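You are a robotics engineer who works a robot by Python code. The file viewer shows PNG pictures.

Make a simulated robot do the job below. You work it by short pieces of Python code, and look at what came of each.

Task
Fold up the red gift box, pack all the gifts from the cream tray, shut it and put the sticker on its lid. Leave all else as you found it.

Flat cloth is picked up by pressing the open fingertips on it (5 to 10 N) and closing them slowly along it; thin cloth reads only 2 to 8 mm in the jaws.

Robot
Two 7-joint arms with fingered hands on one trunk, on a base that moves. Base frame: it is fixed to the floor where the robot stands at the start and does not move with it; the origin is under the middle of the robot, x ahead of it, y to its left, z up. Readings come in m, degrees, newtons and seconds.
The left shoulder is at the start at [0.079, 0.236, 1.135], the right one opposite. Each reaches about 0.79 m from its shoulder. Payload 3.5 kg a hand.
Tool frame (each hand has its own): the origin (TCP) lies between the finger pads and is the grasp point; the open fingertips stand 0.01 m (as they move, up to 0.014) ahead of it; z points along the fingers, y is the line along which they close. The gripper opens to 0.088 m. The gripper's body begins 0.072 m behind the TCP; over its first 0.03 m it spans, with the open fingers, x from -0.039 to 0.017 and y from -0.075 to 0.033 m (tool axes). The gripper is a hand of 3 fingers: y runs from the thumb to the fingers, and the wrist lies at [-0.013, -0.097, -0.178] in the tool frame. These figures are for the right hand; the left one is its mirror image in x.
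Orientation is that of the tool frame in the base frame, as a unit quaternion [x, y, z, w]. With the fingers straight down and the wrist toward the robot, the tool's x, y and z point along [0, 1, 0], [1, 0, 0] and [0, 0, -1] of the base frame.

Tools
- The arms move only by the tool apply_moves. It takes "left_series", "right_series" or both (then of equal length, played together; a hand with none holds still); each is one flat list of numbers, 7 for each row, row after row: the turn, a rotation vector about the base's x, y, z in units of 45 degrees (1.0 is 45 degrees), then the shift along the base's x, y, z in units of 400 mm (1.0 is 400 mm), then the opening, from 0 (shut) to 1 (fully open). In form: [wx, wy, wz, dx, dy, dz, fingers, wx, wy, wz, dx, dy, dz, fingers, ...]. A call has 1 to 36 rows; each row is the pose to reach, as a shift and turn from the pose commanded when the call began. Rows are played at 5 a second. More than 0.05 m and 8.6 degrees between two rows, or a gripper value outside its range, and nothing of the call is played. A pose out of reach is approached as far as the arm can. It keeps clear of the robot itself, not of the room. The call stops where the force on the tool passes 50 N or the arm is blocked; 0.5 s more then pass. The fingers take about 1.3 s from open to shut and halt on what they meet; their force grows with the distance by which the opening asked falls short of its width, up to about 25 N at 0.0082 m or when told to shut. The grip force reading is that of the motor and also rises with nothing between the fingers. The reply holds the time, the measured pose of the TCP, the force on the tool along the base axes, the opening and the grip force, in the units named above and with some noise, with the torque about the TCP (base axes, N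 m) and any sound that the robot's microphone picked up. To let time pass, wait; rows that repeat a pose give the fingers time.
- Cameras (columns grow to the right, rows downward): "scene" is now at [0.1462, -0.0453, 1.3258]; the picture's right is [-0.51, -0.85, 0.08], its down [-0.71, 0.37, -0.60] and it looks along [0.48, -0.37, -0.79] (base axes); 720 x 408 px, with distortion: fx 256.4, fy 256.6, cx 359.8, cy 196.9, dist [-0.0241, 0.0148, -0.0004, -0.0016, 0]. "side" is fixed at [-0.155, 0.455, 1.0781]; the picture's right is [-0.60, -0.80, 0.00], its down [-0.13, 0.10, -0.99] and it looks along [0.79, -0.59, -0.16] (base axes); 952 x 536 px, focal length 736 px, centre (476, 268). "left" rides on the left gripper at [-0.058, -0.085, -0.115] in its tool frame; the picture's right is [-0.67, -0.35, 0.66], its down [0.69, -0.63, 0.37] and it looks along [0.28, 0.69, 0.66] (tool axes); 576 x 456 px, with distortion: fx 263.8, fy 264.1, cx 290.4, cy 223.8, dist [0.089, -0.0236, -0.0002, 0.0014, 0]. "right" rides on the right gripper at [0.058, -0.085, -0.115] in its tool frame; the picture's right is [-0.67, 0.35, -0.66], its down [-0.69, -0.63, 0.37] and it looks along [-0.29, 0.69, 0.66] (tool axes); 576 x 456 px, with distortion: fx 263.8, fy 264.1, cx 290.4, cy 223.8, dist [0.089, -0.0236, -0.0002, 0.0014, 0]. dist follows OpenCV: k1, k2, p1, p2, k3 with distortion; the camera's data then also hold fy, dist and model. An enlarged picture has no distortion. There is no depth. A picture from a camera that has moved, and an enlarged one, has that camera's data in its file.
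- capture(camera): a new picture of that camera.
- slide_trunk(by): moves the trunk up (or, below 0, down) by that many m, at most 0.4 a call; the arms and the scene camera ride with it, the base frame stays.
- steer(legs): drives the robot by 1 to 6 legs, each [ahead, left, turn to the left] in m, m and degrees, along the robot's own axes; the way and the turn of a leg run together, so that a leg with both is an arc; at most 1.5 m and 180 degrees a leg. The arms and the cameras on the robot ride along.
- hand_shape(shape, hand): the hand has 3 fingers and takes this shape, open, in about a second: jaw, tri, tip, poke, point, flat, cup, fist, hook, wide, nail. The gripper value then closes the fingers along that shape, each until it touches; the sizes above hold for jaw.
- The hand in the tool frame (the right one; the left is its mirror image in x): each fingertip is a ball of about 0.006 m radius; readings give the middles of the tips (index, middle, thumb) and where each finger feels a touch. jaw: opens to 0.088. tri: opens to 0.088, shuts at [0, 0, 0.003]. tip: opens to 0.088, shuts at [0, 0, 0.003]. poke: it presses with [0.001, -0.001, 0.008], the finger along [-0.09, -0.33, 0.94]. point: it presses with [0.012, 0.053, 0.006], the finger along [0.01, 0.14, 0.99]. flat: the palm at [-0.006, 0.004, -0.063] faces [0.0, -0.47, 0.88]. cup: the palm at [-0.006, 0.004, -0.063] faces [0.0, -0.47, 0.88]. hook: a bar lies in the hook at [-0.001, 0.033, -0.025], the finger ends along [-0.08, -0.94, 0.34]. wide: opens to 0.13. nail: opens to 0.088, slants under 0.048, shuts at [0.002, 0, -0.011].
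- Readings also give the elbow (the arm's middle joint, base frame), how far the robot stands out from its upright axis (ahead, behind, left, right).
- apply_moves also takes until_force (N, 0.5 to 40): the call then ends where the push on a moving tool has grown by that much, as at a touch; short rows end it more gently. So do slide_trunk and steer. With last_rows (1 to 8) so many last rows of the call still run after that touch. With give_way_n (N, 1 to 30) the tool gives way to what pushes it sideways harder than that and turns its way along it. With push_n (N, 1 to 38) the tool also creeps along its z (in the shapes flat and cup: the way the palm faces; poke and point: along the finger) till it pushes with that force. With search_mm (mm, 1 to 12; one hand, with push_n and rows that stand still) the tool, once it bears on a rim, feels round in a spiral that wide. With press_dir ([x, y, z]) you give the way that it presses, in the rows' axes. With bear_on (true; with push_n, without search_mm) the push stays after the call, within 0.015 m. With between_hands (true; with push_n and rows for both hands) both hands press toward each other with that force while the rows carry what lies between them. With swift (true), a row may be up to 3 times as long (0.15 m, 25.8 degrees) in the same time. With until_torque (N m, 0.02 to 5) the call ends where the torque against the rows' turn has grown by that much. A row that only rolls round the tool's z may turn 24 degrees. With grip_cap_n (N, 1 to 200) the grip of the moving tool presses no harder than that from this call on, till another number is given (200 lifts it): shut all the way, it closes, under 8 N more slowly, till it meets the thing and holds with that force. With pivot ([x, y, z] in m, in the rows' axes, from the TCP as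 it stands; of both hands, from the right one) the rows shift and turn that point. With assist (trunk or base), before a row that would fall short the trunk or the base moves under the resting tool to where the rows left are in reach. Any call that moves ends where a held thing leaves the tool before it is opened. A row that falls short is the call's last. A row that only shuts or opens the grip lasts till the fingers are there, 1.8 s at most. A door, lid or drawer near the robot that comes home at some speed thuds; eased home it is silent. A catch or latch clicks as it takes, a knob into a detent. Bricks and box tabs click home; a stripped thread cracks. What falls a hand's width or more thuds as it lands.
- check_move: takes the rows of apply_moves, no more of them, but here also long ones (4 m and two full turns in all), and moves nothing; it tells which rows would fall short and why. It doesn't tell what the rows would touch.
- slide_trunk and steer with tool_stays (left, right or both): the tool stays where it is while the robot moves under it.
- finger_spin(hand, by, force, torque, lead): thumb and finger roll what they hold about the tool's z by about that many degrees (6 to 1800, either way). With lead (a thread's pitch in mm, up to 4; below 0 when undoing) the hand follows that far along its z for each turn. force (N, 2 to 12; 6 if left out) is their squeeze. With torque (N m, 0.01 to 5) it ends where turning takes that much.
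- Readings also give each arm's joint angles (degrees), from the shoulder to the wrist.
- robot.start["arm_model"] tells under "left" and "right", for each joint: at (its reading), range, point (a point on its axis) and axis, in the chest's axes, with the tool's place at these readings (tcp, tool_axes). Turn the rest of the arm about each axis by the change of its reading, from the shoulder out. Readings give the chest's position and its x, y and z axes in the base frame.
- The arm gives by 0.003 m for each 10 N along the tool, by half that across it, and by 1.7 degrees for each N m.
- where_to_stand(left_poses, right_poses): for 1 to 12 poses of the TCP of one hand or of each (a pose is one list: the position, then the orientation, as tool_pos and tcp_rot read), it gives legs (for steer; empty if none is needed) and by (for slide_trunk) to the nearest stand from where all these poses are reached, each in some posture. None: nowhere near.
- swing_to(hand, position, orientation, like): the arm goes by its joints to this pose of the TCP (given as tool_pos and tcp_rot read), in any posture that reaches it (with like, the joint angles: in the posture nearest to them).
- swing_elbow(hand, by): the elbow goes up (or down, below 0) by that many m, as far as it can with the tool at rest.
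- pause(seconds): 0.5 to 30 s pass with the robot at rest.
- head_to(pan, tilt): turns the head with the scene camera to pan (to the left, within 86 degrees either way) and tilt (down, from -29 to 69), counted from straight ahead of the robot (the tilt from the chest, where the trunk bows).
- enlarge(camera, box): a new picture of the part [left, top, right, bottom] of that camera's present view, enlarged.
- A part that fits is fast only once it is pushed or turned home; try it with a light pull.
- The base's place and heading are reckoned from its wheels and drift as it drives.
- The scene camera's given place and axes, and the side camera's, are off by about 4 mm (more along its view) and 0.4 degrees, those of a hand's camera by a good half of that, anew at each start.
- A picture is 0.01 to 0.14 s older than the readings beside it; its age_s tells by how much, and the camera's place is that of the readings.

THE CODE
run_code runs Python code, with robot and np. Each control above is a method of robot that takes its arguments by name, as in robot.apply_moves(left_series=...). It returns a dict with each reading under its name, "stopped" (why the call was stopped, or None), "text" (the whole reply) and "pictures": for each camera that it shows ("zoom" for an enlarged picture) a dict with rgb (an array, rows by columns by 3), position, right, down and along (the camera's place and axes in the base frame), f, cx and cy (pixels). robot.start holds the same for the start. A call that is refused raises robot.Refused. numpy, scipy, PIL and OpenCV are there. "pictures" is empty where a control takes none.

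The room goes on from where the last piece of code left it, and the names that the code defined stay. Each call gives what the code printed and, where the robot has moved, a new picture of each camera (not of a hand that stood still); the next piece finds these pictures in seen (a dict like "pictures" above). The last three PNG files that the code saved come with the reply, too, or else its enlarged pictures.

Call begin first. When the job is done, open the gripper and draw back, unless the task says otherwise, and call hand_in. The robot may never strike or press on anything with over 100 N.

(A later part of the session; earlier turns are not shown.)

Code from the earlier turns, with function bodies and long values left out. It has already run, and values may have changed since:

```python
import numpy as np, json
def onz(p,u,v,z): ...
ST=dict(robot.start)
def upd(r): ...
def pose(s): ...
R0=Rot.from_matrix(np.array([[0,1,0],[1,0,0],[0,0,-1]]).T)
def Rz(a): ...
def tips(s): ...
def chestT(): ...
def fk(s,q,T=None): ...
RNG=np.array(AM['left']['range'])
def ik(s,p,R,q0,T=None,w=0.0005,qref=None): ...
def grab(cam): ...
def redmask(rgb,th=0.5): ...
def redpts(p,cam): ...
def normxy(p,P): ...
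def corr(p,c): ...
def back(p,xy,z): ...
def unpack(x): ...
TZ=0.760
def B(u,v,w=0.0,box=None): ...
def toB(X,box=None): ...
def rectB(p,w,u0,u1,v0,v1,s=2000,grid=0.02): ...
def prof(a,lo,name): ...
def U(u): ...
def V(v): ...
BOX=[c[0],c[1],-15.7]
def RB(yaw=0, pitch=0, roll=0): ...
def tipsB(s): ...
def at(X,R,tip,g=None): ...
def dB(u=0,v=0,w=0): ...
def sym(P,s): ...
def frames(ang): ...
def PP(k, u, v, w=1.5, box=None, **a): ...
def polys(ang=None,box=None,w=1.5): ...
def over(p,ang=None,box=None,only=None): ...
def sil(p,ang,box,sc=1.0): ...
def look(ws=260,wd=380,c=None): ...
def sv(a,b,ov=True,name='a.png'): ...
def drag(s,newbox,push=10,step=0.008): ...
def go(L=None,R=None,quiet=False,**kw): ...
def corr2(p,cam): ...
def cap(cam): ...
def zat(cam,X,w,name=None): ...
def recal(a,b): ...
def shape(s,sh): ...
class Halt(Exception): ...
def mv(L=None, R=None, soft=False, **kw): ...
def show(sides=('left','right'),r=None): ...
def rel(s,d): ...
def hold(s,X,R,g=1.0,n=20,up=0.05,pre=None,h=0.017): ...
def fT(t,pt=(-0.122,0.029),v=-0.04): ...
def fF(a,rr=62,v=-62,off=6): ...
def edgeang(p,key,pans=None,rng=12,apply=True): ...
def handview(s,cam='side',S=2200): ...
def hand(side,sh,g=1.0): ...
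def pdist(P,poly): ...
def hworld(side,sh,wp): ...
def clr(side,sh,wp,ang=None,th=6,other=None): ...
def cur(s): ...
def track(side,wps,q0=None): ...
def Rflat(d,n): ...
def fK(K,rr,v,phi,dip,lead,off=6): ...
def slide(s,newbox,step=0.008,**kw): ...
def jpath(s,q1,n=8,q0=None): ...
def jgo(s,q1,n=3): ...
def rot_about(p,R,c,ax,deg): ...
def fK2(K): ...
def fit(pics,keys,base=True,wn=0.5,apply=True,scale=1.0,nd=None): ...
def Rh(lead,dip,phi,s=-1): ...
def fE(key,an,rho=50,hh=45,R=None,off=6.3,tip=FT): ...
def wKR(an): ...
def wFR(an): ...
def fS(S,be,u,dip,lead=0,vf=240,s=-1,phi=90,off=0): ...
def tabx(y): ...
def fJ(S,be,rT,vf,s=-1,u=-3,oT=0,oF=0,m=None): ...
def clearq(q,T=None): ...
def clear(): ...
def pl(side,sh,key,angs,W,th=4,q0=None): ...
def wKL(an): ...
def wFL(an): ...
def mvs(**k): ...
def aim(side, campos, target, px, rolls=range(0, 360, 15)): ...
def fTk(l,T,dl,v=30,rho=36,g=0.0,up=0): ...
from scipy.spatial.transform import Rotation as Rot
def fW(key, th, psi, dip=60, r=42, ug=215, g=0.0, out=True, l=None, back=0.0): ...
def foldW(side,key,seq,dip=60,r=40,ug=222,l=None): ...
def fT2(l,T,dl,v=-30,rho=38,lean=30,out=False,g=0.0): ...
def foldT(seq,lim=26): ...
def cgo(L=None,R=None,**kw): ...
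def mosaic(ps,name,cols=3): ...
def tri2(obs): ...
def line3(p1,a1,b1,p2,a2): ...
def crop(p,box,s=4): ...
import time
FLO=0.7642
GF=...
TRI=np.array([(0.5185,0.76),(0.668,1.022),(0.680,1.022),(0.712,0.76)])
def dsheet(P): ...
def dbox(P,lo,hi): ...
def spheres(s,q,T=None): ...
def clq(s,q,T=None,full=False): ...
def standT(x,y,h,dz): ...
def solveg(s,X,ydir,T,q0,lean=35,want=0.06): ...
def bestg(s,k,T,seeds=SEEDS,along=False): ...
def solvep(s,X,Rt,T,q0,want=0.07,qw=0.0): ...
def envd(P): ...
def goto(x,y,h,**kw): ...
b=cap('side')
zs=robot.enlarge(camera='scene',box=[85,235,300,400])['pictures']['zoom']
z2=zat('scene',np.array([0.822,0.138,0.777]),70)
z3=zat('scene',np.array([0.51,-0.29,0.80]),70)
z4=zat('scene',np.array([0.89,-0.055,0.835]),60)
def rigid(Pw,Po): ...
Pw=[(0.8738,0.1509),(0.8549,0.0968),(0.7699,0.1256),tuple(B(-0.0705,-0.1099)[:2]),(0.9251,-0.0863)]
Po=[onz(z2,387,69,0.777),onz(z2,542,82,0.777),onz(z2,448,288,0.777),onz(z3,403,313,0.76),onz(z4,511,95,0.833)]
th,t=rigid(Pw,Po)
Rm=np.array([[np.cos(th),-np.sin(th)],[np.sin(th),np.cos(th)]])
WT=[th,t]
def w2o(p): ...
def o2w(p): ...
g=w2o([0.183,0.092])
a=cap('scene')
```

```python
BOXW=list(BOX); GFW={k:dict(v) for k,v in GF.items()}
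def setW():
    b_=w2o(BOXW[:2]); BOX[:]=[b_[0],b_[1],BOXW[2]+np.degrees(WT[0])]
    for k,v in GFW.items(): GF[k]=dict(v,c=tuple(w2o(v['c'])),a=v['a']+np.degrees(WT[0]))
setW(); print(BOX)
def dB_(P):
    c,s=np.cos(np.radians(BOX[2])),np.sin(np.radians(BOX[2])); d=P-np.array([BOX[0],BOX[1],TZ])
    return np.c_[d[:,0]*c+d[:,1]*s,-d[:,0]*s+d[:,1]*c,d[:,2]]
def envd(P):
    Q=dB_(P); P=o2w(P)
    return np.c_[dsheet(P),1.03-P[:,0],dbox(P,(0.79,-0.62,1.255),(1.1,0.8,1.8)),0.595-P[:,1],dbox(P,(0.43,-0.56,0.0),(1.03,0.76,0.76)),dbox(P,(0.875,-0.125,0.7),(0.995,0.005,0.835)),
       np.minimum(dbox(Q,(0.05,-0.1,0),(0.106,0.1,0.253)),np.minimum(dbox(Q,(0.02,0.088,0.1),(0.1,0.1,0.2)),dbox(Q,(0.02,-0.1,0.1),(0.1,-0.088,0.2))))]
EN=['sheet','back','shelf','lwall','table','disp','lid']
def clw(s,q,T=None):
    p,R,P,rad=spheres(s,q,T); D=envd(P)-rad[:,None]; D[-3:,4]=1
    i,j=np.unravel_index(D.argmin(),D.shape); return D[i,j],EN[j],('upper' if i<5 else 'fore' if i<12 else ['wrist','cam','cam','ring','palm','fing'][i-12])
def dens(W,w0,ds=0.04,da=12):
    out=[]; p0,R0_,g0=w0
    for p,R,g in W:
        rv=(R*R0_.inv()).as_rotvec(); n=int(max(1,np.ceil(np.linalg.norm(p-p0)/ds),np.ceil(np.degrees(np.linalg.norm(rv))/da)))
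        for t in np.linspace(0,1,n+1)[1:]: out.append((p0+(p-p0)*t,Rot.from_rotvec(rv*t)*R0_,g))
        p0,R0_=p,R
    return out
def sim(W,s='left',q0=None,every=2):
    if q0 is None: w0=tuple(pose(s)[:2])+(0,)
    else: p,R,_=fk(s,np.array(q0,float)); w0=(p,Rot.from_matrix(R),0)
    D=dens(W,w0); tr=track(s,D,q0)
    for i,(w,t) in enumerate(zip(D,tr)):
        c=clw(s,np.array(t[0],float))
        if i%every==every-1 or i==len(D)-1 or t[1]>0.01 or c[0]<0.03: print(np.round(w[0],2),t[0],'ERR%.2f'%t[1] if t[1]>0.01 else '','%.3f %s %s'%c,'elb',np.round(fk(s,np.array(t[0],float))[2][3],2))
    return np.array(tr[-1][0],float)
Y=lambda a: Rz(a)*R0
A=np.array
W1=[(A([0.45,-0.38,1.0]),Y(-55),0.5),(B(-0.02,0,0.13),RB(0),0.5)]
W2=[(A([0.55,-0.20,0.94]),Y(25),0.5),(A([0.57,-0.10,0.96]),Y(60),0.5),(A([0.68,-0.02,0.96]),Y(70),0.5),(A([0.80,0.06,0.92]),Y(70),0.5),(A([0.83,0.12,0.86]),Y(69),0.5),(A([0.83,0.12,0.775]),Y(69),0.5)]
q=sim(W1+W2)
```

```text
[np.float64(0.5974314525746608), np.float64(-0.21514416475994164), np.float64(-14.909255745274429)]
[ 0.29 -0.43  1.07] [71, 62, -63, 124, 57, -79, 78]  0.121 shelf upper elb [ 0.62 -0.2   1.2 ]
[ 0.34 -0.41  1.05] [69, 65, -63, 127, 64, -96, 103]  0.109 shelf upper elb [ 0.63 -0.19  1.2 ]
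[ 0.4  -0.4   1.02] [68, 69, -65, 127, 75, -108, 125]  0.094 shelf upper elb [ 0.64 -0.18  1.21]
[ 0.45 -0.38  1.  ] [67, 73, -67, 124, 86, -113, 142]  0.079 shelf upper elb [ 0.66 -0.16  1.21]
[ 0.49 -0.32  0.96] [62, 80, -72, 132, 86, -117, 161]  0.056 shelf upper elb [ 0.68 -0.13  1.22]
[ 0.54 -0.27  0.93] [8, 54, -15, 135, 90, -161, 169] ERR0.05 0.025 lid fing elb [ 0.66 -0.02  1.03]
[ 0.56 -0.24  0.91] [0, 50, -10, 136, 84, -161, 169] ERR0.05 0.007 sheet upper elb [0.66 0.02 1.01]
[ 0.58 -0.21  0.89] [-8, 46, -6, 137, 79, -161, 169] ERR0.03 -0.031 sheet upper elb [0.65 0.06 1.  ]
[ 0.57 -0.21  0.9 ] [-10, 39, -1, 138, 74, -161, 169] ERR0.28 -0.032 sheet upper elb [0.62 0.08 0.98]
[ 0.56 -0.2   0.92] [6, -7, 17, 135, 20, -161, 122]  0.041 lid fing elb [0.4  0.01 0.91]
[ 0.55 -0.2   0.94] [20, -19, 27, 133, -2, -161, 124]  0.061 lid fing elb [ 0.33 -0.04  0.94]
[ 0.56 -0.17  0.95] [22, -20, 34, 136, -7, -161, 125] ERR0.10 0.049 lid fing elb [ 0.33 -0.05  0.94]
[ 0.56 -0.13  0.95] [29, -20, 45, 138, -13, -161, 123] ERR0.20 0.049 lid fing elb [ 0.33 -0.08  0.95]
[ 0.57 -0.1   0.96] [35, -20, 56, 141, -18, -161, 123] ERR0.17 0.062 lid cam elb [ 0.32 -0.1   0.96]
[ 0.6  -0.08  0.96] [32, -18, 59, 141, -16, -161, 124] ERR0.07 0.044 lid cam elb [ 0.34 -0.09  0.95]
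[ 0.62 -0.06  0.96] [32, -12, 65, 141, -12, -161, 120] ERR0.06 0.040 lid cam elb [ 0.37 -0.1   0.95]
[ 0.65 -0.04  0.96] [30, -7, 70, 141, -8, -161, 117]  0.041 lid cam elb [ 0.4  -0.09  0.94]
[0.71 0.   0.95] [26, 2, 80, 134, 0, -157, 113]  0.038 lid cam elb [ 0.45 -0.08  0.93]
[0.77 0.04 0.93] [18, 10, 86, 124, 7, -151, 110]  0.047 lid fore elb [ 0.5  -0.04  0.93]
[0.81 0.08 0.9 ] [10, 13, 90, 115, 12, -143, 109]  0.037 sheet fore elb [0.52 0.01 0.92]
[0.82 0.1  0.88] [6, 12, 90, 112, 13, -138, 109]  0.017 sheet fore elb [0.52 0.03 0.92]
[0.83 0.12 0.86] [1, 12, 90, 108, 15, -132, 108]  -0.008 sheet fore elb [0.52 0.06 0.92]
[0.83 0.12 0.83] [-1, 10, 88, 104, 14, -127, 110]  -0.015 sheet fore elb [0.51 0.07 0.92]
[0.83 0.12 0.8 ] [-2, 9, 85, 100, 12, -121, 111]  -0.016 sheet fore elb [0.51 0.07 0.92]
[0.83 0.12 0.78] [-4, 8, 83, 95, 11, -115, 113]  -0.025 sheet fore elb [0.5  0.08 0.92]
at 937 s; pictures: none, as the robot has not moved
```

```python
p,R=pose('left')[:2]
qf,e=ik('left',p,R,A([76,60,-64,118,-123,60,-129.]))[:2]; print(qf,e)
W1=[(A([0.45,-0.38,1.0]),Y(-55),0.5),(B(-0.02,0,0.13),RB(0),0.5)]
qb=sim(W1,q0=qf,every=3)
print('--place'); sim([(B(0.004,0.04,0.012),RB(0),0.5)],q0=qb)
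print('--to tray')
W2=[(A([0.55,-0.20,0.94]),Y(25),0.5),(A([0.57,-0.10,0.96]),Y(60),0.5),(A([0.68,-0.02,0.96]),Y(70),0.5),(A([0.80,0.06,0.92]),Y(70),0.5),(A([0.83,0.12,0.86]),Y(69),0.5)]
qt=sim(W2,q0=qb)
def gpose(k,sg,h=0.0,lean=0,along=0.0,g=0.8):
    G=GF[k]; yd=G['a']+sg; R=Y(yd)*Rot.from_euler('y',lean,degrees=True)
    X=np.r_[G['c'],FLO+0.0105+h]+along*A([np.cos(np.radians(G['a'])),np.sin(np.radians(G['a'])),0])
    return (X,R,g)
for k,sg in (('pea',90),('env',-90),('tea',90),('swe',90),('dat',90)):
    print('--',k); sim([gpose(k,sg,0.09),gpose(k,sg)],q0=qt,every=3)
```

```text
[  84.113    61.6601  -74.5985  117.0635 -154.1119   54.3026 -152.9401] 3.0859654849056988e-06
[ 0.29 -0.43  1.07] [101, 66, -98, 123, -161, 62, -121] ERR0.05 0.133 shelf upper elb [ 0.6  -0.21  1.31]
[ 0.32 -0.42  1.06] [117, 63, -118, 125, -161, 62, -101] ERR0.06 0.159 shelf upper elb [ 0.57 -0.2   1.37]
[ 0.4  -0.4   1.02] [123, 62, -133, 126, -152, 70, -78]  0.165 shelf upper elb [ 0.56 -0.19  1.38]
[ 0.47 -0.35  0.98] [118, 69, -136, 128, -146, 78, -67]  0.105 lid fing elb [ 0.6  -0.18  1.36]
[ 0.54 -0.27  0.93] [109, 74, -142, 136, -157, 88, -47]  0.030 lid fing elb [ 0.63 -0.17  1.33]
[ 0.58 -0.21  0.89] [100, 79, -144, 137, -161, 90, -38] ERR0.05 0.023 lid fing elb [ 0.66 -0.15  1.3 ]
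--place
[ 0.59 -0.2   0.86] [95, 76, -144, 133, -161, 86, -34] ERR0.07 0.016 lid fing elb [ 0.65 -0.16  1.28]
[ 0.59 -0.19  0.83] [90, 72, -144, 128, -161, 82, -30] ERR0.14 0.009 lid fing elb [ 0.64 -0.18  1.26]
[ 0.6  -0.18  0.8 ] [85, 68, -144, 124, -161, 79, -26] ERR0.19 0.008 lid fing elb [ 0.64 -0.19  1.24]
[ 0.61 -0.18  0.77] [80, 65, -144, 118, -161, 76, -23] ERR0.23 -0.007 lid fing elb [ 0.63 -0.19  1.21]
--to tray
[ 0.56 -0.2   0.91] [102, 79, -136, 136, -145, 97, -31]  0.040 lid fing elb [ 0.65 -0.15  1.31]
[ 0.55 -0.2   0.94] [103, 80, -129, 134, -130, 103, -24]  0.061 lid fing elb [ 0.65 -0.15  1.31]
[ 0.56 -0.13  0.95] [102, 93, -129, 140, -124, 105, -11]  0.044 shelf upper elb [ 0.69 -0.09  1.31]
[ 0.57 -0.1   0.96] [114, 98, -144, 141, -118, 101, -5] ERR0.04 0.038 shelf upper elb [ 0.7  -0.06  1.32]
[ 0.6  -0.08  0.96] [113, 110, -144, 141, -127, 110, -15] ERR0.04 0.022 shelf upper elb [ 0.71 -0.    1.3 ]
[ 0.62 -0.06  0.96] [114, 123, -144, 141, -139, 121, -26] ERR0.01 0.019 shelf upper elb [0.72 0.06 1.28]
[ 0.65 -0.04  0.96] [106, 131, -137, 140, -143, 123, -34]  0.027 shelf upper elb [0.71 0.1  1.28]
[0.71 0.   0.95] [98, 141, -133, 133, -147, 118, -46]  0.043 lid cam elb [0.69 0.16 1.28]
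[0.77 0.04 0.93] [92, 144, -135, 122, -144, 104, -51]  0.056 shelf fore elb [0.68 0.17 1.29]
[0.81 0.08 0.9 ] [93, 144, -143, 112, -141, 91, -52]  0.049 shelf fore elb [0.68 0.17 1.28]
[0.82 0.1  0.88] [75, 130, -144, 109, -124, 65, -37]  0.028 shelf fore elb [0.7  0.11 1.32]
[0.83 0.12 0.86] [62, 121, -144, 106, -116, 48, -29]  0.019 shelf fore elb [0.71 0.07 1.32]
-- pea
[0.83 0.12 0.86] [62, 122, -143, 106, -115, 49, -31]  0.019 shelf fore elb [0.71 0.07 1.32]
[0.83 0.12 0.83] [56, 112, -144, 102, -110, 39, -22]  0.017 shelf upper elb [0.72 0.03 1.29]
[0.83 0.12 0.8 ] [50, 103, -144, 98, -106, 31, -15]  0.012 shelf upper elb [ 0.72 -0.    1.26]
[0.83 0.12 0.77] [44, 95, -142, 94, -102, 26, -11]  0.016 shelf upper elb [ 0.72 -0.02  1.23]
-- env
[0.85 0.15 0.86] [54, 120, -144, 106, -127, 37, -23]  0.019 shelf fore elb [0.71 0.06 1.32]
[0.86 0.17 0.86] [44, 116, -144, 104, -149, 26, -3]  0.016 shelf fore elb [0.71 0.05 1.31]
[0.88 0.2  0.86] [39, 114, -144, 100, -161, 20, 4] ERR0.18 0.012 shelf fore elb [0.72 0.04 1.3 ]
[0.9  0.22 0.86] [37, 113, -144, 95, -161, 15, -2] ERR0.46 0.006 shelf fore elb [0.72 0.04 1.3 ]
[0.91 0.24 0.86] [35, 112, -144, 91, -161, 11, -9] ERR0.74 0.001 shelf fore elb [0.72 0.04 1.3 ]
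[0.91 0.24 0.83] [-63, 90, -35, 75, -161, 8, -20] ERR0.47 0.018 shelf upper elb [0.72 0.13 1.25]
[0.91 0.24 0.8 ] [-63, 80, -26, 70, -161, 10, -32] ERR0.35 0.036 shelf upper elb [0.71 0.17 1.22]
[0.91 0.24 0.77] [-63, 66, -11, 67, -161, 13, -52] ERR0.20 0.032 sheet fore elb [0.68 0.22 1.19]
-- tea
[0.85 0.15 0.86] [54, 118, -144, 101, -107, 38, -31]  0.012 shelf fore elb [0.71 0.05 1.31]
[0.86 0.18 0.86] [46, 114, -144, 96, -93, 28, -36]  0.007 shelf fore elb [0.72 0.04 1.3 ]
[0.88 0.22 0.86] [37, 109, -144, 90, -68, 19, -52]  0.007 shelf fore elb [0.72 0.03 1.28]
[0.9  0.25 0.86] [16, 105, -131, 83, -35, 17, -80]  0.007 shelf fore elb [0.73 0.03 1.26]
[0.92 0.28 0.86] [-2, 101, -118, 75, -13, 20, -101]  0.007 shelf upper elb [0.73 0.05 1.24]
[0.93 0.31 0.86] [-14, 96, -110, 65, -2, 26, -114]  0.013 shelf upper elb [0.73 0.07 1.22]
[0.95 0.34 0.86] [-22, 89, -107, 53, 3, 35, -121]  0.024 back cam elb [0.73 0.09 1.19]
[0.95 0.34 0.83] [-21, 84, -108, 47, 2, 35, -118]  0.022 back cam elb [0.73 0.1  1.17]
[0.95 0.34 0.8 ] [-20, 77, -110, 39, 1, 38, -115]  0.026 back cam elb [0.72 0.11 1.14]
[0.95 0.34 0.77] [-21, 69, -111, 25, -1, 44, -113]  0.020 back cam elb [0.7  0.13 1.1 ]
-- swe
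[0.83 0.16 0.86] [53, 119, -144, 104, -110, 38, -26]  0.016 shelf fore elb [0.71 0.06 1.32]
[0.84 0.2  0.86] [44, 115, -144, 102, -103, 26, -24]  0.014 shelf fore elb [0.72 0.04 1.31]
[0.84 0.24 0.86] [34, 111, -144, 98, -89, 14, -28]  0.012 shelf fore elb [0.72 0.04 1.29]
[0.85 0.28 0.86] [8, 106, -127, 95, -53, 7, -57]  0.010 shelf upper elb [0.73 0.04 1.27]
[0.85 0.32 0.86] [-30, 103, -91, 90, -19, 7, -89]  0.009 shelf upper elb [0.73 0.06 1.26]
[0.85 0.35 0.86] [-48, 98, -75, 83, -8, 11, -103]  0.011 shelf upper elb [0.73 0.09 1.25]
[0.85 0.35 0.83] [-37, 94, -85, 79, -13, 10, -97]  0.014 shelf upper elb [0.73 0.1  1.23]
[0.85 0.35 0.8 ] [-30, 89, -92, 75, -16, 10, -92]  0.030 shelf upper elb [0.73 0.1  1.2 ]
[0.85 0.35 0.77] [-25, 84, -96, 69, -17, 11, -89]  0.043 sheet fore elb [0.73 0.11 1.17]
-- dat
[0.83 0.13 0.86] [60, 119, -144, 102, -101, 48, -32]  0.014 shelf fore elb [0.71 0.06 1.31]
[0.83 0.14 0.86] [58, 117, -144, 97, -85, 48, -37]  0.008 shelf fore elb [0.71 0.05 1.31]
[0.83 0.15 0.86] [54, 114, -144, 92, -68, 49, -42]  0.003 shelf fore elb [0.72 0.04 1.3 ]
[0.83 0.16 0.86] [48, 111, -144, 87, -51, 52, -49]  0.000 shelf fore elb [0.72 0.03 1.29]
[0.83 0.17 0.86] [42, 107, -144, 82, -35, 57, -57]  0.004 shelf fore elb [0.72 0.02 1.28]
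[0.83 0.18 0.86] [34, 103, -144, 76, -21, 65, -63]  0.005 shelf fore elb [0.73 0.01 1.26]
[0.83 0.19 0.86] [26, 100, -143, 71, -10, 74, -67]  0.008 shelf upper elb [0.73 0.02 1.24]
[0.83 0.2  0.86] [17, 96, -141, 66, -2, 85, -69]  0.014 shelf upper elb [0.73 0.02 1.22]
[0.82 0.21 0.86] [9, 92, -140, 61, 5, 95, -70]  0.025 shelf upper elb [0.73 0.04 1.2 ]
[0.82 0.22 0.8 ] [-5, 78, -136, 43, 16, 106, -65]  0.057 sheet upper elb [0.72 0.07 1.13]
[0.82 0.22 0.77] [-8, 71, -134, 33, 18, 108, -62]  0.022 sheet upper elb [0.71 0.09 1.1 ]
at 937 s; pictures: none, as the robot has not moved
```

```python
def oldpic(p):
    q=dict(p); q['position']=w2o(p['position'])
    Rr=Rz(np.degrees(WT[0]))
    for k in ('right','down','along'): q[k]=Rr.apply(p[k])
    return q
bo=oldpic(b)
for nm,ua,ub in (('shelf corner low',(641,72),(618,20)),('shelf corner top',(642,63),(618,8)),('lamp end',(524,95),(513,21))):
    X,e=tri2([(a,ua),(bo,ub)]); print(nm,np.round(o2w(X),3),round(e,4))
X,e=tri2([(a,(641,72)),(bo,(618,20))])
print([np.round(o2w(onz(a,u,v,X[2])),3) for u,v in ((67,130),(300,107),(641,72))])
print('sheet corners',[np.round(o2w(onz(a,u,v,1.02)),3) for u,v in ((140,279),(333,251))])
zz=robot.enlarge(camera='scene',box=[480,30,680,143])
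print(ST['chest position'],ST['chest axes'])
```

```text
shelf corner low [ 0.781 -0.571  1.304] 0.0001
shelf corner top [ 0.776 -0.56   1.322] 0.0027
lamp end [ 0.794 -0.339  1.281] 0.001
[array([0.814, 0.598, 1.304]), array([0.798, 0.13 , 1.304]), array([ 0.781, -0.571,  1.304])]
sheet corners [array([0.658, 0.524, 1.02 ]), array([0.669, 0.105, 1.02 ])]
[0.1901, 0.0993, 1.2129] [[-0.0578, -0.9954, -0.0763], [0.9983, -0.058, -0.0003], [-0.0041, -0.0762, 0.9971]]
at 937 s; pictures: 976_zoom.png
```

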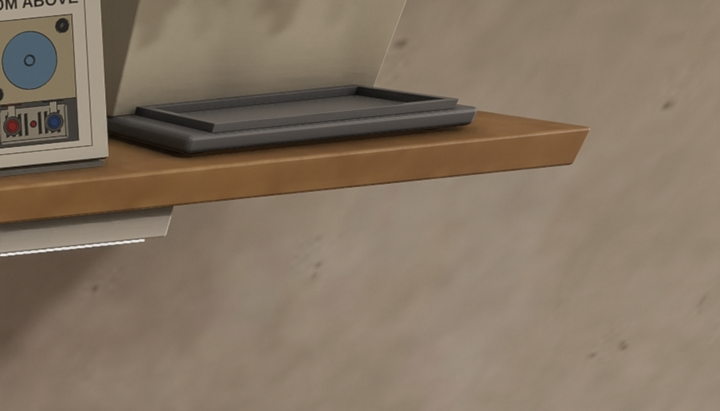

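```python
def dsheet(P):
    xz=P[:,[0,2]]; d=np.full(len(P),9.0); ins=np.ones(len(P),bool)
    for i in range(4):
        a_,b_=TRI[i],TRI[(i+1)%4]; e=b_-a_; t=np.clip((xz-a_)@e/(e@e),0,1)
        d=np.minimum(d,np.linalg.norm(xz-a_-t[:,None]*e,axis=1))
        ins&=(e[0]*(xz[:,1]-a_[1])-e[1]*(xz[:,0]-a_[0]))<=0
    dy=np.maximum(0.100-P[:,1],P[:,1]-0.55)
    return np.where(ins,np.where(dy>0,dy,np.maximum(-d,dy)),np.hypot(d,np.maximum(dy,0)))
def envd(P):
    Q=dB_(P); P=o2w(P)
    return np.c_[dsheet(P),1.035-P[:,0],np.minimum(dbox(P,(0.788,-0.58,1.30),(1.1,0.8,1.8)),dbox(P,(0.798,-0.34,1.278),(0.9,0.5,1.31))),0.595-P[:,1],dbox(P,(0.43,-0.56,0.0),(1.03,0.76,0.76)),dbox(P,(0.875,-0.125,0.7),(0.995,0.005,0.835)),
       np.minimum(dbox(Q,(0.05,-0.1,0.2),(0.106,0.1,0.253)),np.minimum(dbox(Q,(0.066,-0.1,0),(0.106,0.1,0.21)),np.minimum(dbox(Q,(0.02,0.088,0.1),(0.1,0.1,0.2)),dbox(Q,(0.02,-0.1,0.1),(0.1,-0.088,0.2)))))]
g1=(B(-0.042,0.1042,0.054),RB(-90),0.4); up=(B(-0.045,0.1042,0.11),RB(-90),0.4)
W=[(A([0.42,-0.34,1.0]),Y(-85),0.4),(B(-0.06,0.06,0.16),RB(-85),0.4),up,g1]
q=sim(W,every=3)
old=list(BOX); nb=[0.64,-0.31,-62.0]
print('slide'); BOX[:]=nb
q=sim([(B(-0.042,0.1042,0.054),RB(-90),0.0)],q0=q)
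print('hover+place'); qb=sim([(B(-0.045,0.1042,0.12),RB(-90),0.0),(B(-0.04,0.04,0.14),RB(-45),0.0),(B(-0.01,0.0,0.12),RB(0),0.0)],q0=q,every=3)
sim([(B(0.005,-0.045,0.012),RB(0),0.0)],q0=qb,every=5)
print('to tray'); qt=sim([(A([0.66,-0.17,0.93]),Y(-30),0.5),(A([0.76,-0.05,0.93]),Y(10),0.5),(A([0.83,0.06,0.92]),Y(50),0.5),(A([0.83,0.12,0.86]),Y(69),0.5),gpose('pea',90)],q0=qb)
BOX[:]=old
```

```text
[ 0.33 -0.39  1.05] [69, 69, -64, 130, 62, -81, 86]  0.109 shelf upper elb [ 0.64 -0.18  1.21]
[ 0.42 -0.34  1.  ] [63, 81, -65, 136, 73, -89, 112]  0.068 shelf upper elb [ 0.68 -0.13  1.23]
[ 0.46 -0.28  0.98] [8, 50, -3, 141, 76, -119, 83] ERR0.07 0.046 sheet upper elb [ 0.65 -0.02  1.02]
[ 0.48 -0.26  0.97] [-2, 62, 0, 141, 74, -99, 75] ERR0.19 0.018 sheet upper elb [0.69 0.02 1.07]
[ 0.5  -0.23  0.95] [-63, 113, 35, 141, 42, -48, 101] ERR0.14 0.025 shelf upper elb [ 0.71 -0.01  1.31]
[ 0.52 -0.2   0.94] [-63, 103, 30, 141, 40, -41, 87] ERR0.20 0.014 shelf upper elb [0.72 0.04 1.29]
[ 0.54 -0.17  0.93] [-63, 89, 27, 141, 43, -37, 67] ERR0.20 0.025 shelf upper elb [0.73 0.11 1.25]
[ 0.55 -0.14  0.92] [-63, 74, 26, 141, 54, -37, 41] ERR0.16 0.032 lid palm elb [0.71 0.18 1.22]
[ 0.57 -0.12  0.9 ] [-63, 65, 22, 141, 52, -37, 31] ERR0.02 0.029 lid palm elb [0.69 0.21 1.19]
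[ 0.58 -0.1   0.87] [-63, 59, 20, 137, 58, -34, 14]  0.025 lid palm elb [0.67 0.24 1.18]
[ 0.58 -0.1   0.84] [-58, 57, 14, 133, 56, -33, 12]  0.014 sheet fore elb [0.67 0.23 1.15]
[ 0.58 -0.1   0.81] [-54, 55, 9, 128, 54, -31, 9]  -0.003 sheet fore elb [0.67 0.23 1.13]
slide
[ 0.61 -0.13  0.81] [-52, 78, 2, 120, 63, -12, 0]  0.028 sheet fore elb [0.72 0.15 1.2 ]
[ 0.64 -0.15  0.81] [-34, 100, -26, 112, 43, 12, 17]  0.021 shelf upper elb [0.73 0.05 1.25]
[ 0.66 -0.18  0.81] [-11, 101, -46, 103, 6, 23, 44]  0.022 shelf upper elb [0.73 0.02 1.24]
[ 0.69 -0.2   0.81] [2, 98, -54, 91, -17, 38, 51]  0.030 shelf upper elb [0.73 0.01 1.23]
[ 0.71 -0.22  0.81] [11, 92, -58, 78, -33, 54, 49]  0.030 lid palm elb [ 0.73 -0.01  1.2 ]
hover+place
[ 0.71 -0.22  0.84] [10, 98, -57, 83, -30, 54, 50]  0.030 shelf upper elb [ 0.73 -0.    1.23]
[ 0.71 -0.22  0.88] [10, 104, -56, 87, -28, 55, 49]  0.019 shelf upper elb [0.72 0.   1.26]
[ 0.7  -0.23  0.88] [9, 107, -56, 94, -17, 42, 58]  0.016 shelf upper elb [0.72 0.   1.28]
[ 0.68 -0.24  0.89] [8, 110, -56, 101, -7, 29, 66]  0.016 shelf upper elb [0.72 0.01 1.29]
[ 0.67 -0.25  0.9 ] [9, 112, -57, 108, 4, 16, 72]  0.018 shelf upper elb [0.72 0.01 1.3 ]
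[ 0.66 -0.26  0.9 ] [16, 113, -62, 115, 15, 1, 78]  0.020 shelf upper elb [0.71 0.01 1.31]
[ 0.65 -0.27  0.9 ] [17, 111, -61, 118, 19, -13, 90]  0.017 shelf upper elb [0.72 0.   1.3 ]
[ 0.65 -0.28  0.89] [19, 107, -60, 120, 27, -27, 97]  0.016 shelf upper elb [ 0.72 -0.    1.28]
[ 0.64 -0.29  0.88] [21, 103, -59, 121, 35, -42, 106]  0.021 shelf upper elb [ 0.72 -0.01  1.26]
[ 0.64 -0.3   0.88] [24, 98, -58, 121, 43, -57, 115]  0.019 lid fing elb [ 0.72 -0.02  1.24]
[ 0.62 -0.31  0.84] [24, 90, -59, 116, 40, -59, 116]  0.026 lid fing elb [ 0.72 -0.04  1.2 ]
[ 0.61 -0.32  0.81] [24, 82, -60, 110, 36, -60, 116]  0.021 lid fing elb [ 0.71 -0.05  1.16]
[ 0.6  -0.34  0.77] [25, 75, -61, 103, 33, -60, 115]  0.011 lid fing elb [ 0.7  -0.06  1.12]
to tray
[ 0.64 -0.27  0.89] [22, 103, -58, 128, 44, -63, 127]  0.021 shelf upper elb [ 0.72 -0.01  1.26]
[ 0.65 -0.23  0.9 ] [20, 108, -59, 133, 45, -67, 139]  0.016 shelf upper elb [ 0.72 -0.    1.28]
[ 0.65 -0.2   0.92] [19, 114, -61, 139, 47, -71, 149]  0.022 shelf upper elb [0.71 0.01 1.31]
[ 0.66 -0.17  0.93] [-23, 128, -27, 141, 46, -64, 169] ERR0.01 0.056 shelf upper elb [ 0.68 -0.03  1.37]
[ 0.68 -0.14  0.93] [-6, 126, -46, 141, 50, -65, 169] ERR0.05 0.049 shelf upper elb [ 0.68 -0.    1.37]
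[ 0.71 -0.11  0.93] [20, 125, -74, 141, 52, -68, 169] ERR0.04 0.042 shelf upper elb [0.69 0.03 1.36]
[ 0.76 -0.05  0.93] [48, 130, -106, 136, 58, -68, 169]  0.046 shelf upper elb [0.69 0.08 1.36]
[0.8  0.   0.92] [63, 135, -122, 128, 69, -70, 169]  0.052 shelf upper elb [0.68 0.12 1.35]
[0.83 0.06 0.92] [65, 135, -128, 117, 82, -68, 169]  0.044 shelf fore elb [0.69 0.12 1.34]
[0.83 0.08 0.9 ] [89, 144, -143, 112, 83, -81, 169] ERR0.01 0.061 shelf upper elb [0.68 0.18 1.29]
[0.83 0.1  0.88] [74, 131, -144, 108, 88, -61, 169] ERR0.08 0.039 shelf upper elb [0.7  0.11 1.32]
[0.83 0.12 0.86] [-63, 121, -34, 105, 105, -25, 169] ERR0.03 0.028 shelf upper elb [ 0.71 -0.02  1.31]
[0.83 0.12 0.83] [-63, 111, -26, 99, 103, -35, 169] ERR0.10 0.015 shelf upper elb [0.72 0.03 1.29]
[0.83 0.12 0.8 ] [49, 102, -144, 95, 100, -30, 169] ERR0.10 0.021 shelf upper elb [ 0.72 -0.01  1.26]
[0.83 0.12 0.77] [45, 94, -144, 91, 103, -25, 169] ERR0.09 0.036 shelf upper elb [ 0.72 -0.03  1.22]
at 937 s; pictures: none, as the robot has not moved
```

```python
AM=robot.start['arm_model']
def fkb(s,Q,T=None):
    # batched FK: Q (n,7) -> p (n,3), R (n,3,3), pts (n,7,3)
    m=AM[s]; pc,Rc=chestT() if T is None else T
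    Q=np.radians(np.atleast_2d(Q)-np.array(m['at'])); n=len(Q)
    R=np.tile(np.eye(3),(n,1,1)); t=np.zeros((n,3)); pts=[]
    for j in range(7):
        ax=np.array(m['axis'][j]); ax=ax/np.linalg.norm(ax); p0=np.array(m['point'][j])
        pts.append(R@p0+t)
        K=np.array([[0,-ax[2],ax[1]],[ax[2],0,-ax[0]],[-ax[1],ax[0],0]])
        Rj=np.eye(3)+np.sin(Q[:,j])[:,None,None]*K+(1-np.cos(Q[:,j]))[:,None,None]*(K@K)
        t=t+np.einsum('nij,nj->ni',R,p0-Rj@p0); R=R@Rj
    p=R@np.array(m['tcp'])+t; Rt=R@np.array(m['tool_axes']).T
    return p@Rc.T+pc,Rc@Rt,np.stack(pts,1)@Rc.T+pc
q=np.array(ST['left_joint angles']); x1=fkb('left',q); x2=fk('left',q)
print(np.abs(x1[0][0]-x2[0]).max(),np.abs(x1[1][0]-x2[1]).max(),np.abs(x1[2][0]-x2[2]).max(),np.round(x2[0]-ST['left_tool_pos'],4))
RAD=np.r_[[0.06]*5,[0.05]*7,0.048,0.028,0.02,0.042,0.038,0.028]
LOC=np.array([[-0.062,-0.093,-0.122],[-0.03,-0.085,-0.135],[0.012,-0.065,-0.125],[0.01,-0.03,-0.085],[0.005,0.02,-0.06]])
def sphb(Q,T=None):
    p,R,pts=fkb('left',Q,T)
    t=np.linspace(0,1,5)[None,:,None]; t2=np.linspace(0.12,1,7)[None,:,None]
    P=np.concatenate([pts[:,2:3]+(pts[:,3:4]-pts[:,2:3])*t,pts[:,3:4]+(pts[:,5:6]-pts[:,3:4])*t2,pts[:,6:7],p[:,None]+np.einsum('nij,kj->nki',R,LOC)],1)
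    D=envd(P.reshape(-1,3)).reshape(len(p),len(RAD),-1)-RAD[None,:,None]; D[:,-3:,4]=1
    return p,R,pts,D
def postures(X,R,T=None,n=300,seed=0):
    # many IK solutions (null space samples) by batched damped least squares
    rs=np.random.RandomState(seed); Q=RNG[:,0]+(RNG[:,1]-RNG[:,0])*rs.uniform(0.05,0.95,(n,7)); Rm=R.as_matrix()
    def err(Q):
        p,Rr,_=fkb('left',Q,T); return np.c_[p-X,0.25*0.5*np.cross(Rm.T[None],Rr.transpose(0,2,1)).sum(1)],np.einsum('ij,nij->n',Rm,Rr)
    for it in range(40):
        e,_=err(Q); J=np.stack([(err(Q+np.eye(7)[j]*0.5)[0]-e)/0.5 for j in range(7)],2)
        dq=-np.einsum('nji,nj->ni',J,np.linalg.solve(J@J.transpose(0,2,1)+np.eye(6)*2e-7,e[...,None])[...,0])
        dq*=np.minimum(1,25/(np.abs(dq).max(1)+1e-9))[:,None]; Q=np.clip(Q+dq,RNG[:,0]+2,RNG[:,1]-2)
    e,tr_=err(Q); Q=Q[(np.linalg.norm(e,axis=1)<0.001)&(tr_>2.9)]
    if not len(Q): return Q,[],[],[]
    p,Rr,pts,D=sphb(Q,T); d=pts[:,5]-pts[:,1]; d/=np.linalg.norm(d,axis=1)[:,None]
    l=np.cross([0,0,1],d); l/=np.linalg.norm(l,axis=1)[:,None]; u=np.cross(d,l); e=pts[:,3]-pts[:,1]
    sw=np.degrees(np.arctan2((e*l).sum(1),(e*u).sum(1)))
    return Q,sw,D[:,:-2].min((1,2)),np.minimum(Q-RNG[:,0],RNG[:,1]-Q).min(1)
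def pmap(name,w,T=None,cl=0.03,mg=6):
    Q,sw,c,m=postures(w[0],w[1],T); s=name.ljust(10)
    for fam in (-1,1):
        row=''
        for a_ in range(-120,121,12):
            k=(np.sign(Q[:,5])==fam)&(np.abs(sw-a_)<=9) if len(Q) else np.zeros(0,bool)
            k2=k&(m>=mg) if len(Q) else k
            row+=' ' if not k.any() else '.' if not k2.any() else 'x' if c[k2].max()<0.01 else str(min(9,int(c[k2].max()*100)))
        s+='|'+row
    print(s+'|',int(Q[0,3]) if len(Q) else '')
t0=time.time()
print(' '*10+'|right     ^      left|right     ^      left|  (J6<0 , J6>0)')
pmap('boxnow',(B(0.005,0,0.012),RB(0))); pmap('boxnowH',(B(-0.01,0,0.11),RB(0)))
old=list(BOX); BOX[:]=nb
pmap('box-62',(B(0.005,0,0.012),RB(0))); pmap('box-62H',(B(-0.01,0,0.11),RB(0)))
for nm,w in (('m1',(A([0.72,-0.19,0.90]),Y(-35))),('m2',(A([0.80,-0.08,0.90]),Y(0))),('m3',(A([0.83,0.04,0.90]),Y(35))),('m4',(A([0.85,0.14,0.87]),Y(69)))): pmap(nm,w)
for k,sg,ln in (('pea',90,0),('pea',-90,0),('dat',90,0),('env',-90,0),('env',-90,20),('tea',90,-15),('swe',90,0),('swe',90,-12)):
    pmap('%s%d/%d'%(k,sg,ln),gpose(k,sg,0,ln)); pmap('   up',gpose(k,sg,0.06,ln))
BOX[:]=old; print(time.time()-t0, gpose('tea',90,0,-15)[1].apply([0,0,1]),gpose('env',-90,0,20)[1].apply([0,0,1]))
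```

```text
1.6653345369377348e-16 2.220446049250313e-16 1.1102230246251565e-16 [0.0012 0.0022 0.001 ]
          |right     ^      left|right     ^      left|  (J6<0 , J6>0)
boxnow    |   ..       .    .x x|   ..            ..  | 117
boxnowH   |             .      x|                 ..  | 133
box-62    |666..      ..66666  x|6666.                | 102
box-62H   |7777..       .245    |7777..               | 119
m1        |99999     . 2222665  |  999                | 128
m2        | 9 9..    ..33  .  x |  99 .      ..      .| 123
m3        |6666    5.. .       x|    .....  44 .    . | 119
m4        | 66      2          x|         22.         | 103
pea90/0   |..                 xx| .      .2233        | 94
   up     | 5                 ..|         11          | 103
pea-90/0  |     556 6       xxxx|     56666664432x  xx| 59
   up     |      5424.      1xxx|     .5535     ..   x| 58
dat90/0   |        .4    221x   |    13344 4433  xx   | 32
   up     |          ..   543 ..|    .77655.66  553   | 49
env-90/0  |    .443 33       xx |     3344 .        ..| 75
   up     |     .44..       .xxx|     4444.         ..| 83
env-90/20 |      55.44.       xx|     ..  44.         | 75
   up     |.     22..          x|.                    | 85
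tea90/-15 |    234444          x|      444 44         | 49
   up     |    .5555            |     55555       .   | 62
swe90/0   |    33434.           |      4444           | 67
   up     |     5544            |     5554            | 79
swe90/-12 |    12221..         x|     2222           .| 76
   up     |     3333.           |      3.            .| 85
20.25412893295288 [ 0.254  -0.0499 -0.9659] [-0.0711  0.3346 -0.9397]
at 937 s; pictures: none, as the robot has not moved
```

```python
print(' '*10+'|right     ^      left|right     ^      left|  (J6<0 , J6>0)')
old=list(BOX)
for nb in ([0.74,-0.30,-15.0],[0.74,-0.30,-45.0]):
    BOX[:]=nb; print(nb)
    pmap('box',(B(0.005,0,0.012),RB(0))); pmap('boxH',(B(-0.01,0,0.11),RB(0)))
for nm,w in (('m1',(A([0.76,-0.16,0.87]),Y(-30))),('m2',(A([0.83,-0.05,0.87]),Y(-30))),('m2b',(A([0.80,-0.05,0.87]),Y(-70))),('m3',(A([0.88,0.08,0.86]),Y(0))),('m3b',(A([0.86,0.08,0.86]),Y(-70))),('m4',(A([0.90,0.2,0.84]),Y(40)))): pmap(nm,w)
BOX[:]=old
Q,sw,c,m=postures(*gpose('tea',90,0.03,-15)[:2])
for i in np.argsort(sw)[::max(1,len(sw)//14)]: print(int(sw[i]),np.round(Q[i]).astype(int).tolist(),round(c[i],3))
```

```text
|right     ^      left|right     ^      left|  (J6<0 , J6>0)
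[0.74, -0.3, -15.0]
box       |666 .      ..66665521| 666.      .666.    1| 88
boxH      |77777        .34574  | 777         333.  .x| 105
[0.74, -0.3, -45.0]
box       |666 .      .666664  x|6666.                | 91
boxH      |7777         22477   |7 77 .        ..     | 108
m1        |9999.     . 22..66xxx|  999                | 121
m2        |55        ..    ..xxx|  5     .332         | 113
m2b       |444.     22      11 x|444     332      11x | 108
m3        |22      .2.      xx  |22.     22           | 105
m3b       |       11.       . xx|.      222       . xx| 87
m4        |.      122           |.       ..           | 93
-146 [-1, 43, 145, 57, 118, 61, -147] -0.06
-146 [-1, 43, 145, 56, -29, -61, 65] -0.06
-69 [-1, 76, -145, 56, -95, -21, 37] 0.045
-69 [-1, 76, -145, 56, -94, -21, 37] 0.044
-64 [-4, 78, -138, 57, -102, -18, 38] 0.05
-47 [-16, 83, -112, 57, -139, -10, 58] 0.059
-42 [-22, 83, -102, 57, -162, -9, 75] 0.059
-38 [-25, 84, -96, 57, -1, 8, -96] 0.059
-30 [-35, 84, -80, 57, 144, -10, 120] 0.059
-23 [144, 143, 108, 38, 151, -19, 110] 0.047
83 [-54, 40, 41, 57, -162, 67, -81] -0.008
134 [-33, 28, 82, 57, 162, 78, -112] -0.047
134 [-33, 28, 82, 57, 162, 78, -112] -0.047
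151 [-25, 28, 96, 57, 15, -78, 102] -0.057
166 [-18, 30, 108, 57, 5, -76, 94] -0.066
at 937 s; pictures: none, as the robot has not moved
```

```python
SA=o2w(ST['robot x, y, heading'][:2]); TA=chestT(); print('stand A (world)',SA)
HA=ST['robot x, y, heading'][2]
def swivel(q=None,T=None):
    q=np.array(ST['left_joint angles']) if q is None else q
    p,Rr,pts=fkb('left',q,T); d=pts[0,5]-pts[0,1]; d/=np.linalg.norm(d)
    l=np.cross([0,0,1],d); l/=np.linalg.norm(l); u=np.cross(d,l); e=pts[0,3]-pts[0,1]
    return round(float(np.degrees(np.arctan2(e@l,e@u))))
for nm,w in (('pea69 up',gpose('pea',90,0.11,0)),('pea69 up l',gpose('pea',90,0.11,-15)),('pea-111 up',gpose('pea',-90,0.11)),('dat up',gpose('dat',90,0.11)),('env up',gpose('env',-90,0.11)),('tea up',gpose('tea',90,0.11,-15)),('swe up',gpose('swe',90,0.11))): pmap(nm,w)
for nm,w in (('pea-111',gpose('pea',-90,0.05)),('dat',gpose('dat',90,0.05)),('env',gpose('env',-90,0.05)),('swe',gpose('swe',90,0.05))):
    Q,sw,c,m=postures(w[0],w[1])
    for tg in (-60,-40,-20):
        for fam in (-1,1):
            k=np.where((np.sign(Q[:,5])==fam)&(np.abs(sw-tg)<8))[0]
            if len(k): i=k[np.argmin(np.abs(sw[k]-tg))]; print(nm,int(sw[i]),np.round(Q[i]).astype(int).tolist(),round(c[i],3))
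goto(0.15,-0.10,HA); goto(-0.20,-0.30,HA)
```

```text
stand A (world) [0.1775 0.0903]
pea69 up  | 22     .            |         2233        | 109
pea69 up l|11      2222        .|        222..      xx| 118
pea-111 up|      221.       .11x|      222           x| 67
dat up    |         ..     665. |     .432..     ..   | 59
env up    |      222           x|      22.          ..| 83
tea up    |     444..           |     .442        .   | 58
swe up    |     .233            |     2322            | 75
pea-111 -55 [11, 87, -145, 68, 49, 106, -24] 0.067
pea-111 -40 [-6, 92, -117, 69, -80, -95, -140] 0.046
pea-111 -43 [-2, 92, -124, 68, 44, 97, -19] 0.05
pea-111 -21 [-42, 93, -66, 69, -101, -81, -140] 0.034
pea-111 -20 [-45, 92, -62, 69, 31, 80, -5] 0.034
dat -64 [0, 80, -144, 48, 18, 108, -69] 0.067
dat -35 [-22, 86, -97, 49, -4, 97, -54] 0.068
dat -21 [-36, 85, -72, 49, -139, -95, -170] 0.062
dat -19 [-37, 85, -68, 49, -18, 94, -46] 0.062
env -57 [10, 89, -145, 82, -31, -50, -86] 0.056
env -52 [5, 91, -137, 83, 123, 48, 65] 0.05
env -43 [162, 127, 75, 73, -36, -39, -98] 0.048
env -40 [-20, 96, -103, 84, 125, 40, 56] 0.032
env -15 [115, 132, 140, 74, -42, -25, -125] 0.048
env -20 [-64, 91, -44, 83, 134, 29, 38] 0.03
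swe -59 [0, 87, -137, 77, -112, -18, 31] 0.06
swe -54 [167, 132, 60, 66, 33, 17, -133] 0.057
swe -43 [-23, 92, -102, 78, -162, -10, 67] 0.042
swe -41 [-28, 93, -96, 78, 1, 10, -108] 0.039
swe -23 [125, 133, 124, 66, 135, -19, 117] 0.054
swe -20 [-64, 88, -44, 77, -71, 20, -55] 0.036
None [0.1574, -0.0974, -93.4] None
None [-0.21, -0.2928, -93.7] None
at 942 s; pictures: scene, right, left, side
```

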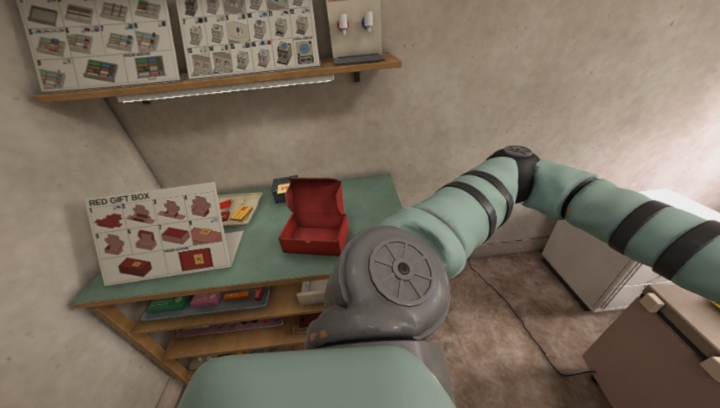

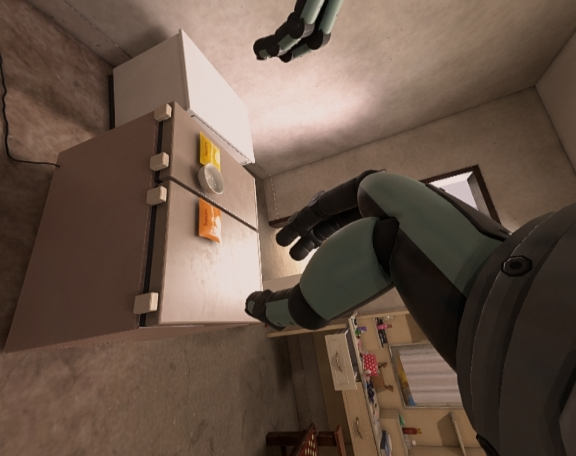

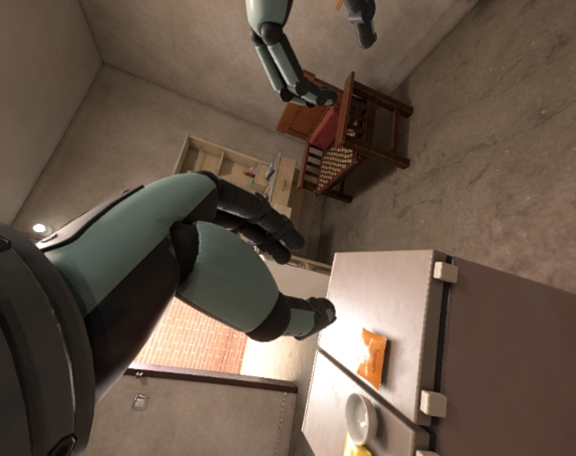

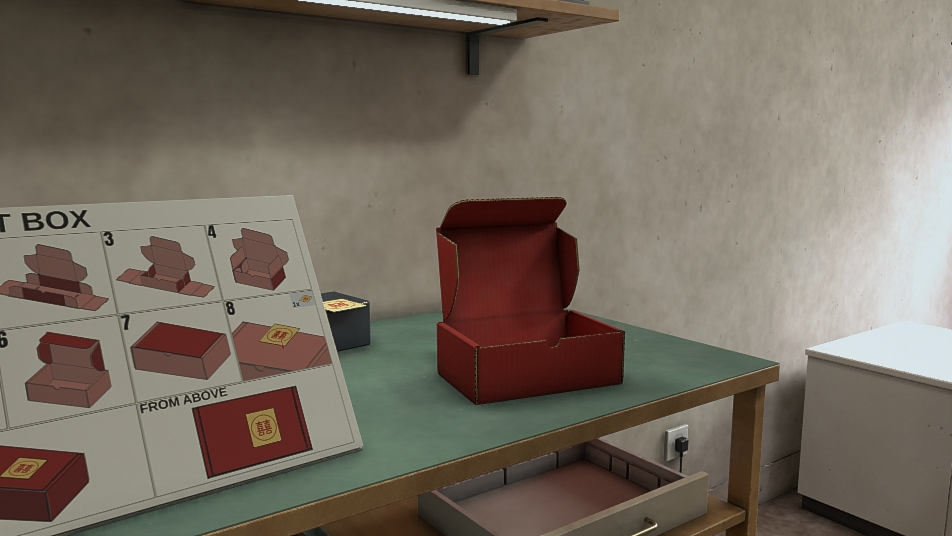

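```python
goto(-0.32,-0.29,HA)
RA=np.r_[w2o(SA),HA]
def relA(w):
    # pose that has the same place relative to the robot now as w has at stand A
    x,y,h=ST['robot x, y, heading']; sa=w2o(SA); Rr=Rz(h-(HAW+np.degrees(WT[0])))
    return (Rr.apply(w[0]-np.r_[sa,0])+[x,y,0],Rr*w[1])+tuple(w[2:])
HAW=HA-np.degrees(WT[0])
def swing(w,like,s='left'):
    r=robot.swing_to(hand=s,position=[float(x) for x in w[0]],orientation=[float(x) for x in w[1].as_quat()],like=[float(x) for x in like]); upd(r)
    print(r['stopped'],np.round(r[s+'_joint angles']).astype(int).tolist(),'swivel',swivel(),'elbow',r[s+'_elbow']); return r
def clA():
    # clearance the present posture would have at stand A
    x,y,h=ST['robot x, y, heading']; sa=w2o(SA); Rr=Rz((HAW+np.degrees(WT[0]))-h); pc,Rc=chestT()
    return clw('left',np.array(ST['left_joint angles']),(Rr.apply(pc-[x,y,0])+np.r_[sa,0],Rr.as_matrix()@Rc))
w=relA(gpose('pea',-90,0.11)); print(np.round(w[0],3))
swing(w,[-2,96,-124,68,44,97,-19]); print(clA())
```

```text
None [-0.3224, -0.2948, -93.7] None
[ 0.323 -0.271  0.885]
None [-5, 102, -120, 75, 37, 99, -18] swivel -40 elbow [0.2163, -0.3418, 1.2475]
(np.float64(0.02277477428132145), 'shelf', 'upper')
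at 948 s; pictures: scene, right, left, side
```

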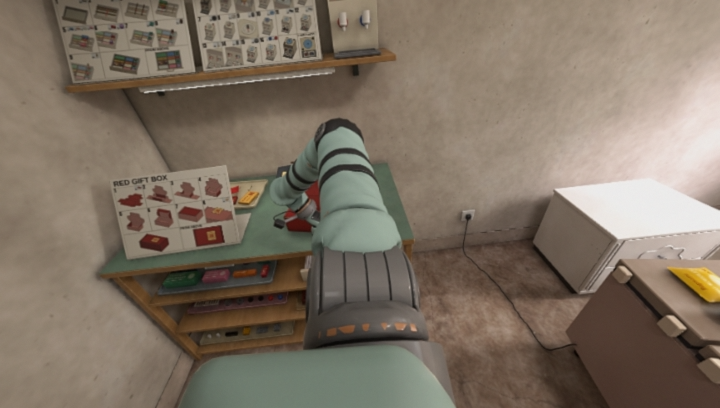

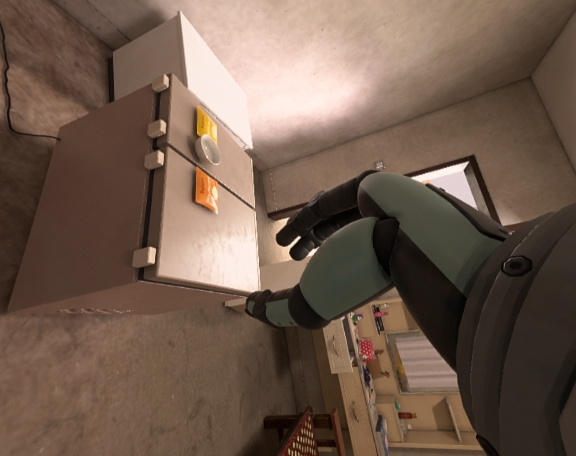

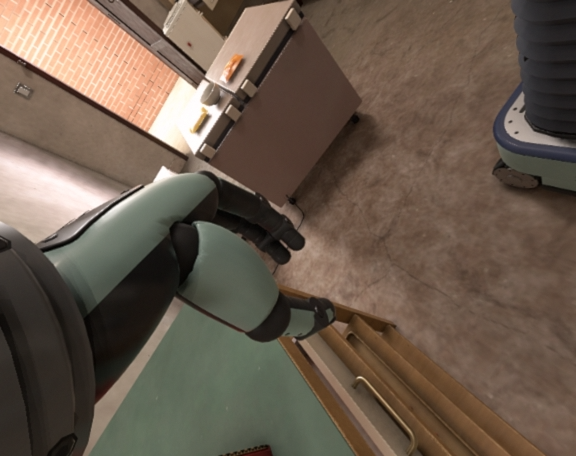

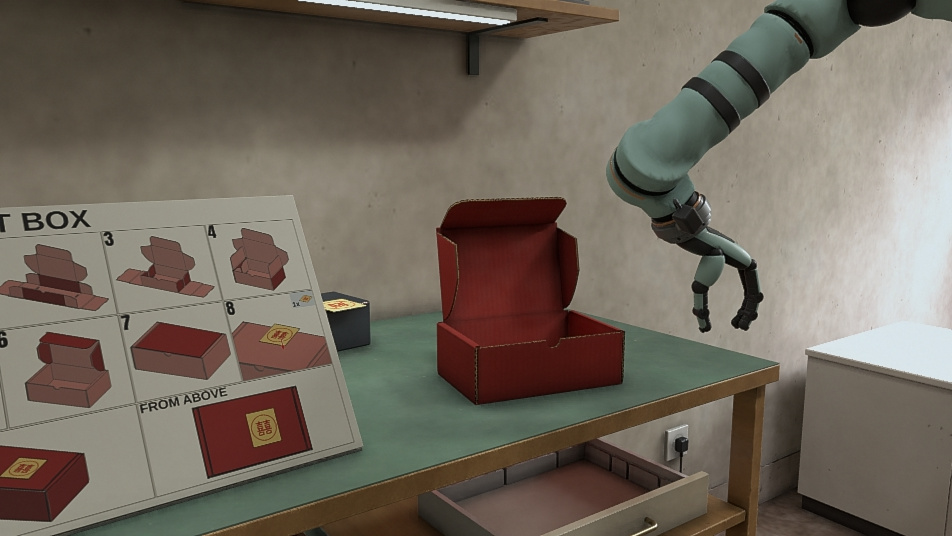

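```python
def rep(tag=''):
    print(tag,np.round(ST['left_joint angles']).astype(int).tolist(),'sw',swivel(),'%.3f %s %s'%clA(),'chest',ST['chest position'][2])
for h in (0.08,0.04,0.0,0.05,0.11):
    mv(L=[relA(gpose('pea',-90,h))],quiet=True); rep(h)
upd(robot.swing_elbow(hand='left',by=-0.03)); rep('elbow down')
mv(L=[relA(gpose('dat',90,0.08))],quiet=True); rep('dat')
mv(L=[relA(gpose('dat',90,0.0))],quiet=True); rep('dat')
mv(L=[relA(gpose('dat',90,0.08))],quiet=True); rep('dat')
mv(L=[relA(gpose('pea',-90,0.11))],quiet=True); rep('pea')
```

```text
0.08 [-5, 97, -119, 72, 40, 98, -18] sw -41 0.034 shelf upper chest 1.2111
0.04 [-6, 90, -118, 66, 43, 96, -16] sw -42 0.057 shelf upper chest 1.2111
0.0 [-7, 84, -116, 58, 46, 95, -14] sw -43 0.060 sheet fore chest 1.2111
0.05 [-7, 93, -116, 68, 42, 96, -17] sw -41 0.049 shelf upper chest 1.2111
0.11 [-8, 102, -116, 75, 36, 98, -17] sw -39 0.023 shelf upper chest 1.2111
elbow down [14, 98, -145, 74, 40, 105, -22] sw -47 0.028 shelf upper chest 1.2154
dat [-9, 87, -122, 51, 5, 104, -64] sw -49 0.064 shelf upper chest 1.2173
dat [-14, 72, -119, 30, 8, 107, -57] sw -51 0.028 sheet upper chest 1.2173
dat [-11, 88, -119, 51, 4, 104, -63] sw -47 0.061 shelf upper chest 1.2173
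pea [-4, 102, -120, 76, 37, 99, -18] sw -40 0.022 shelf upper chest 1.2139
at 960 s; pictures: scene, left, side
```

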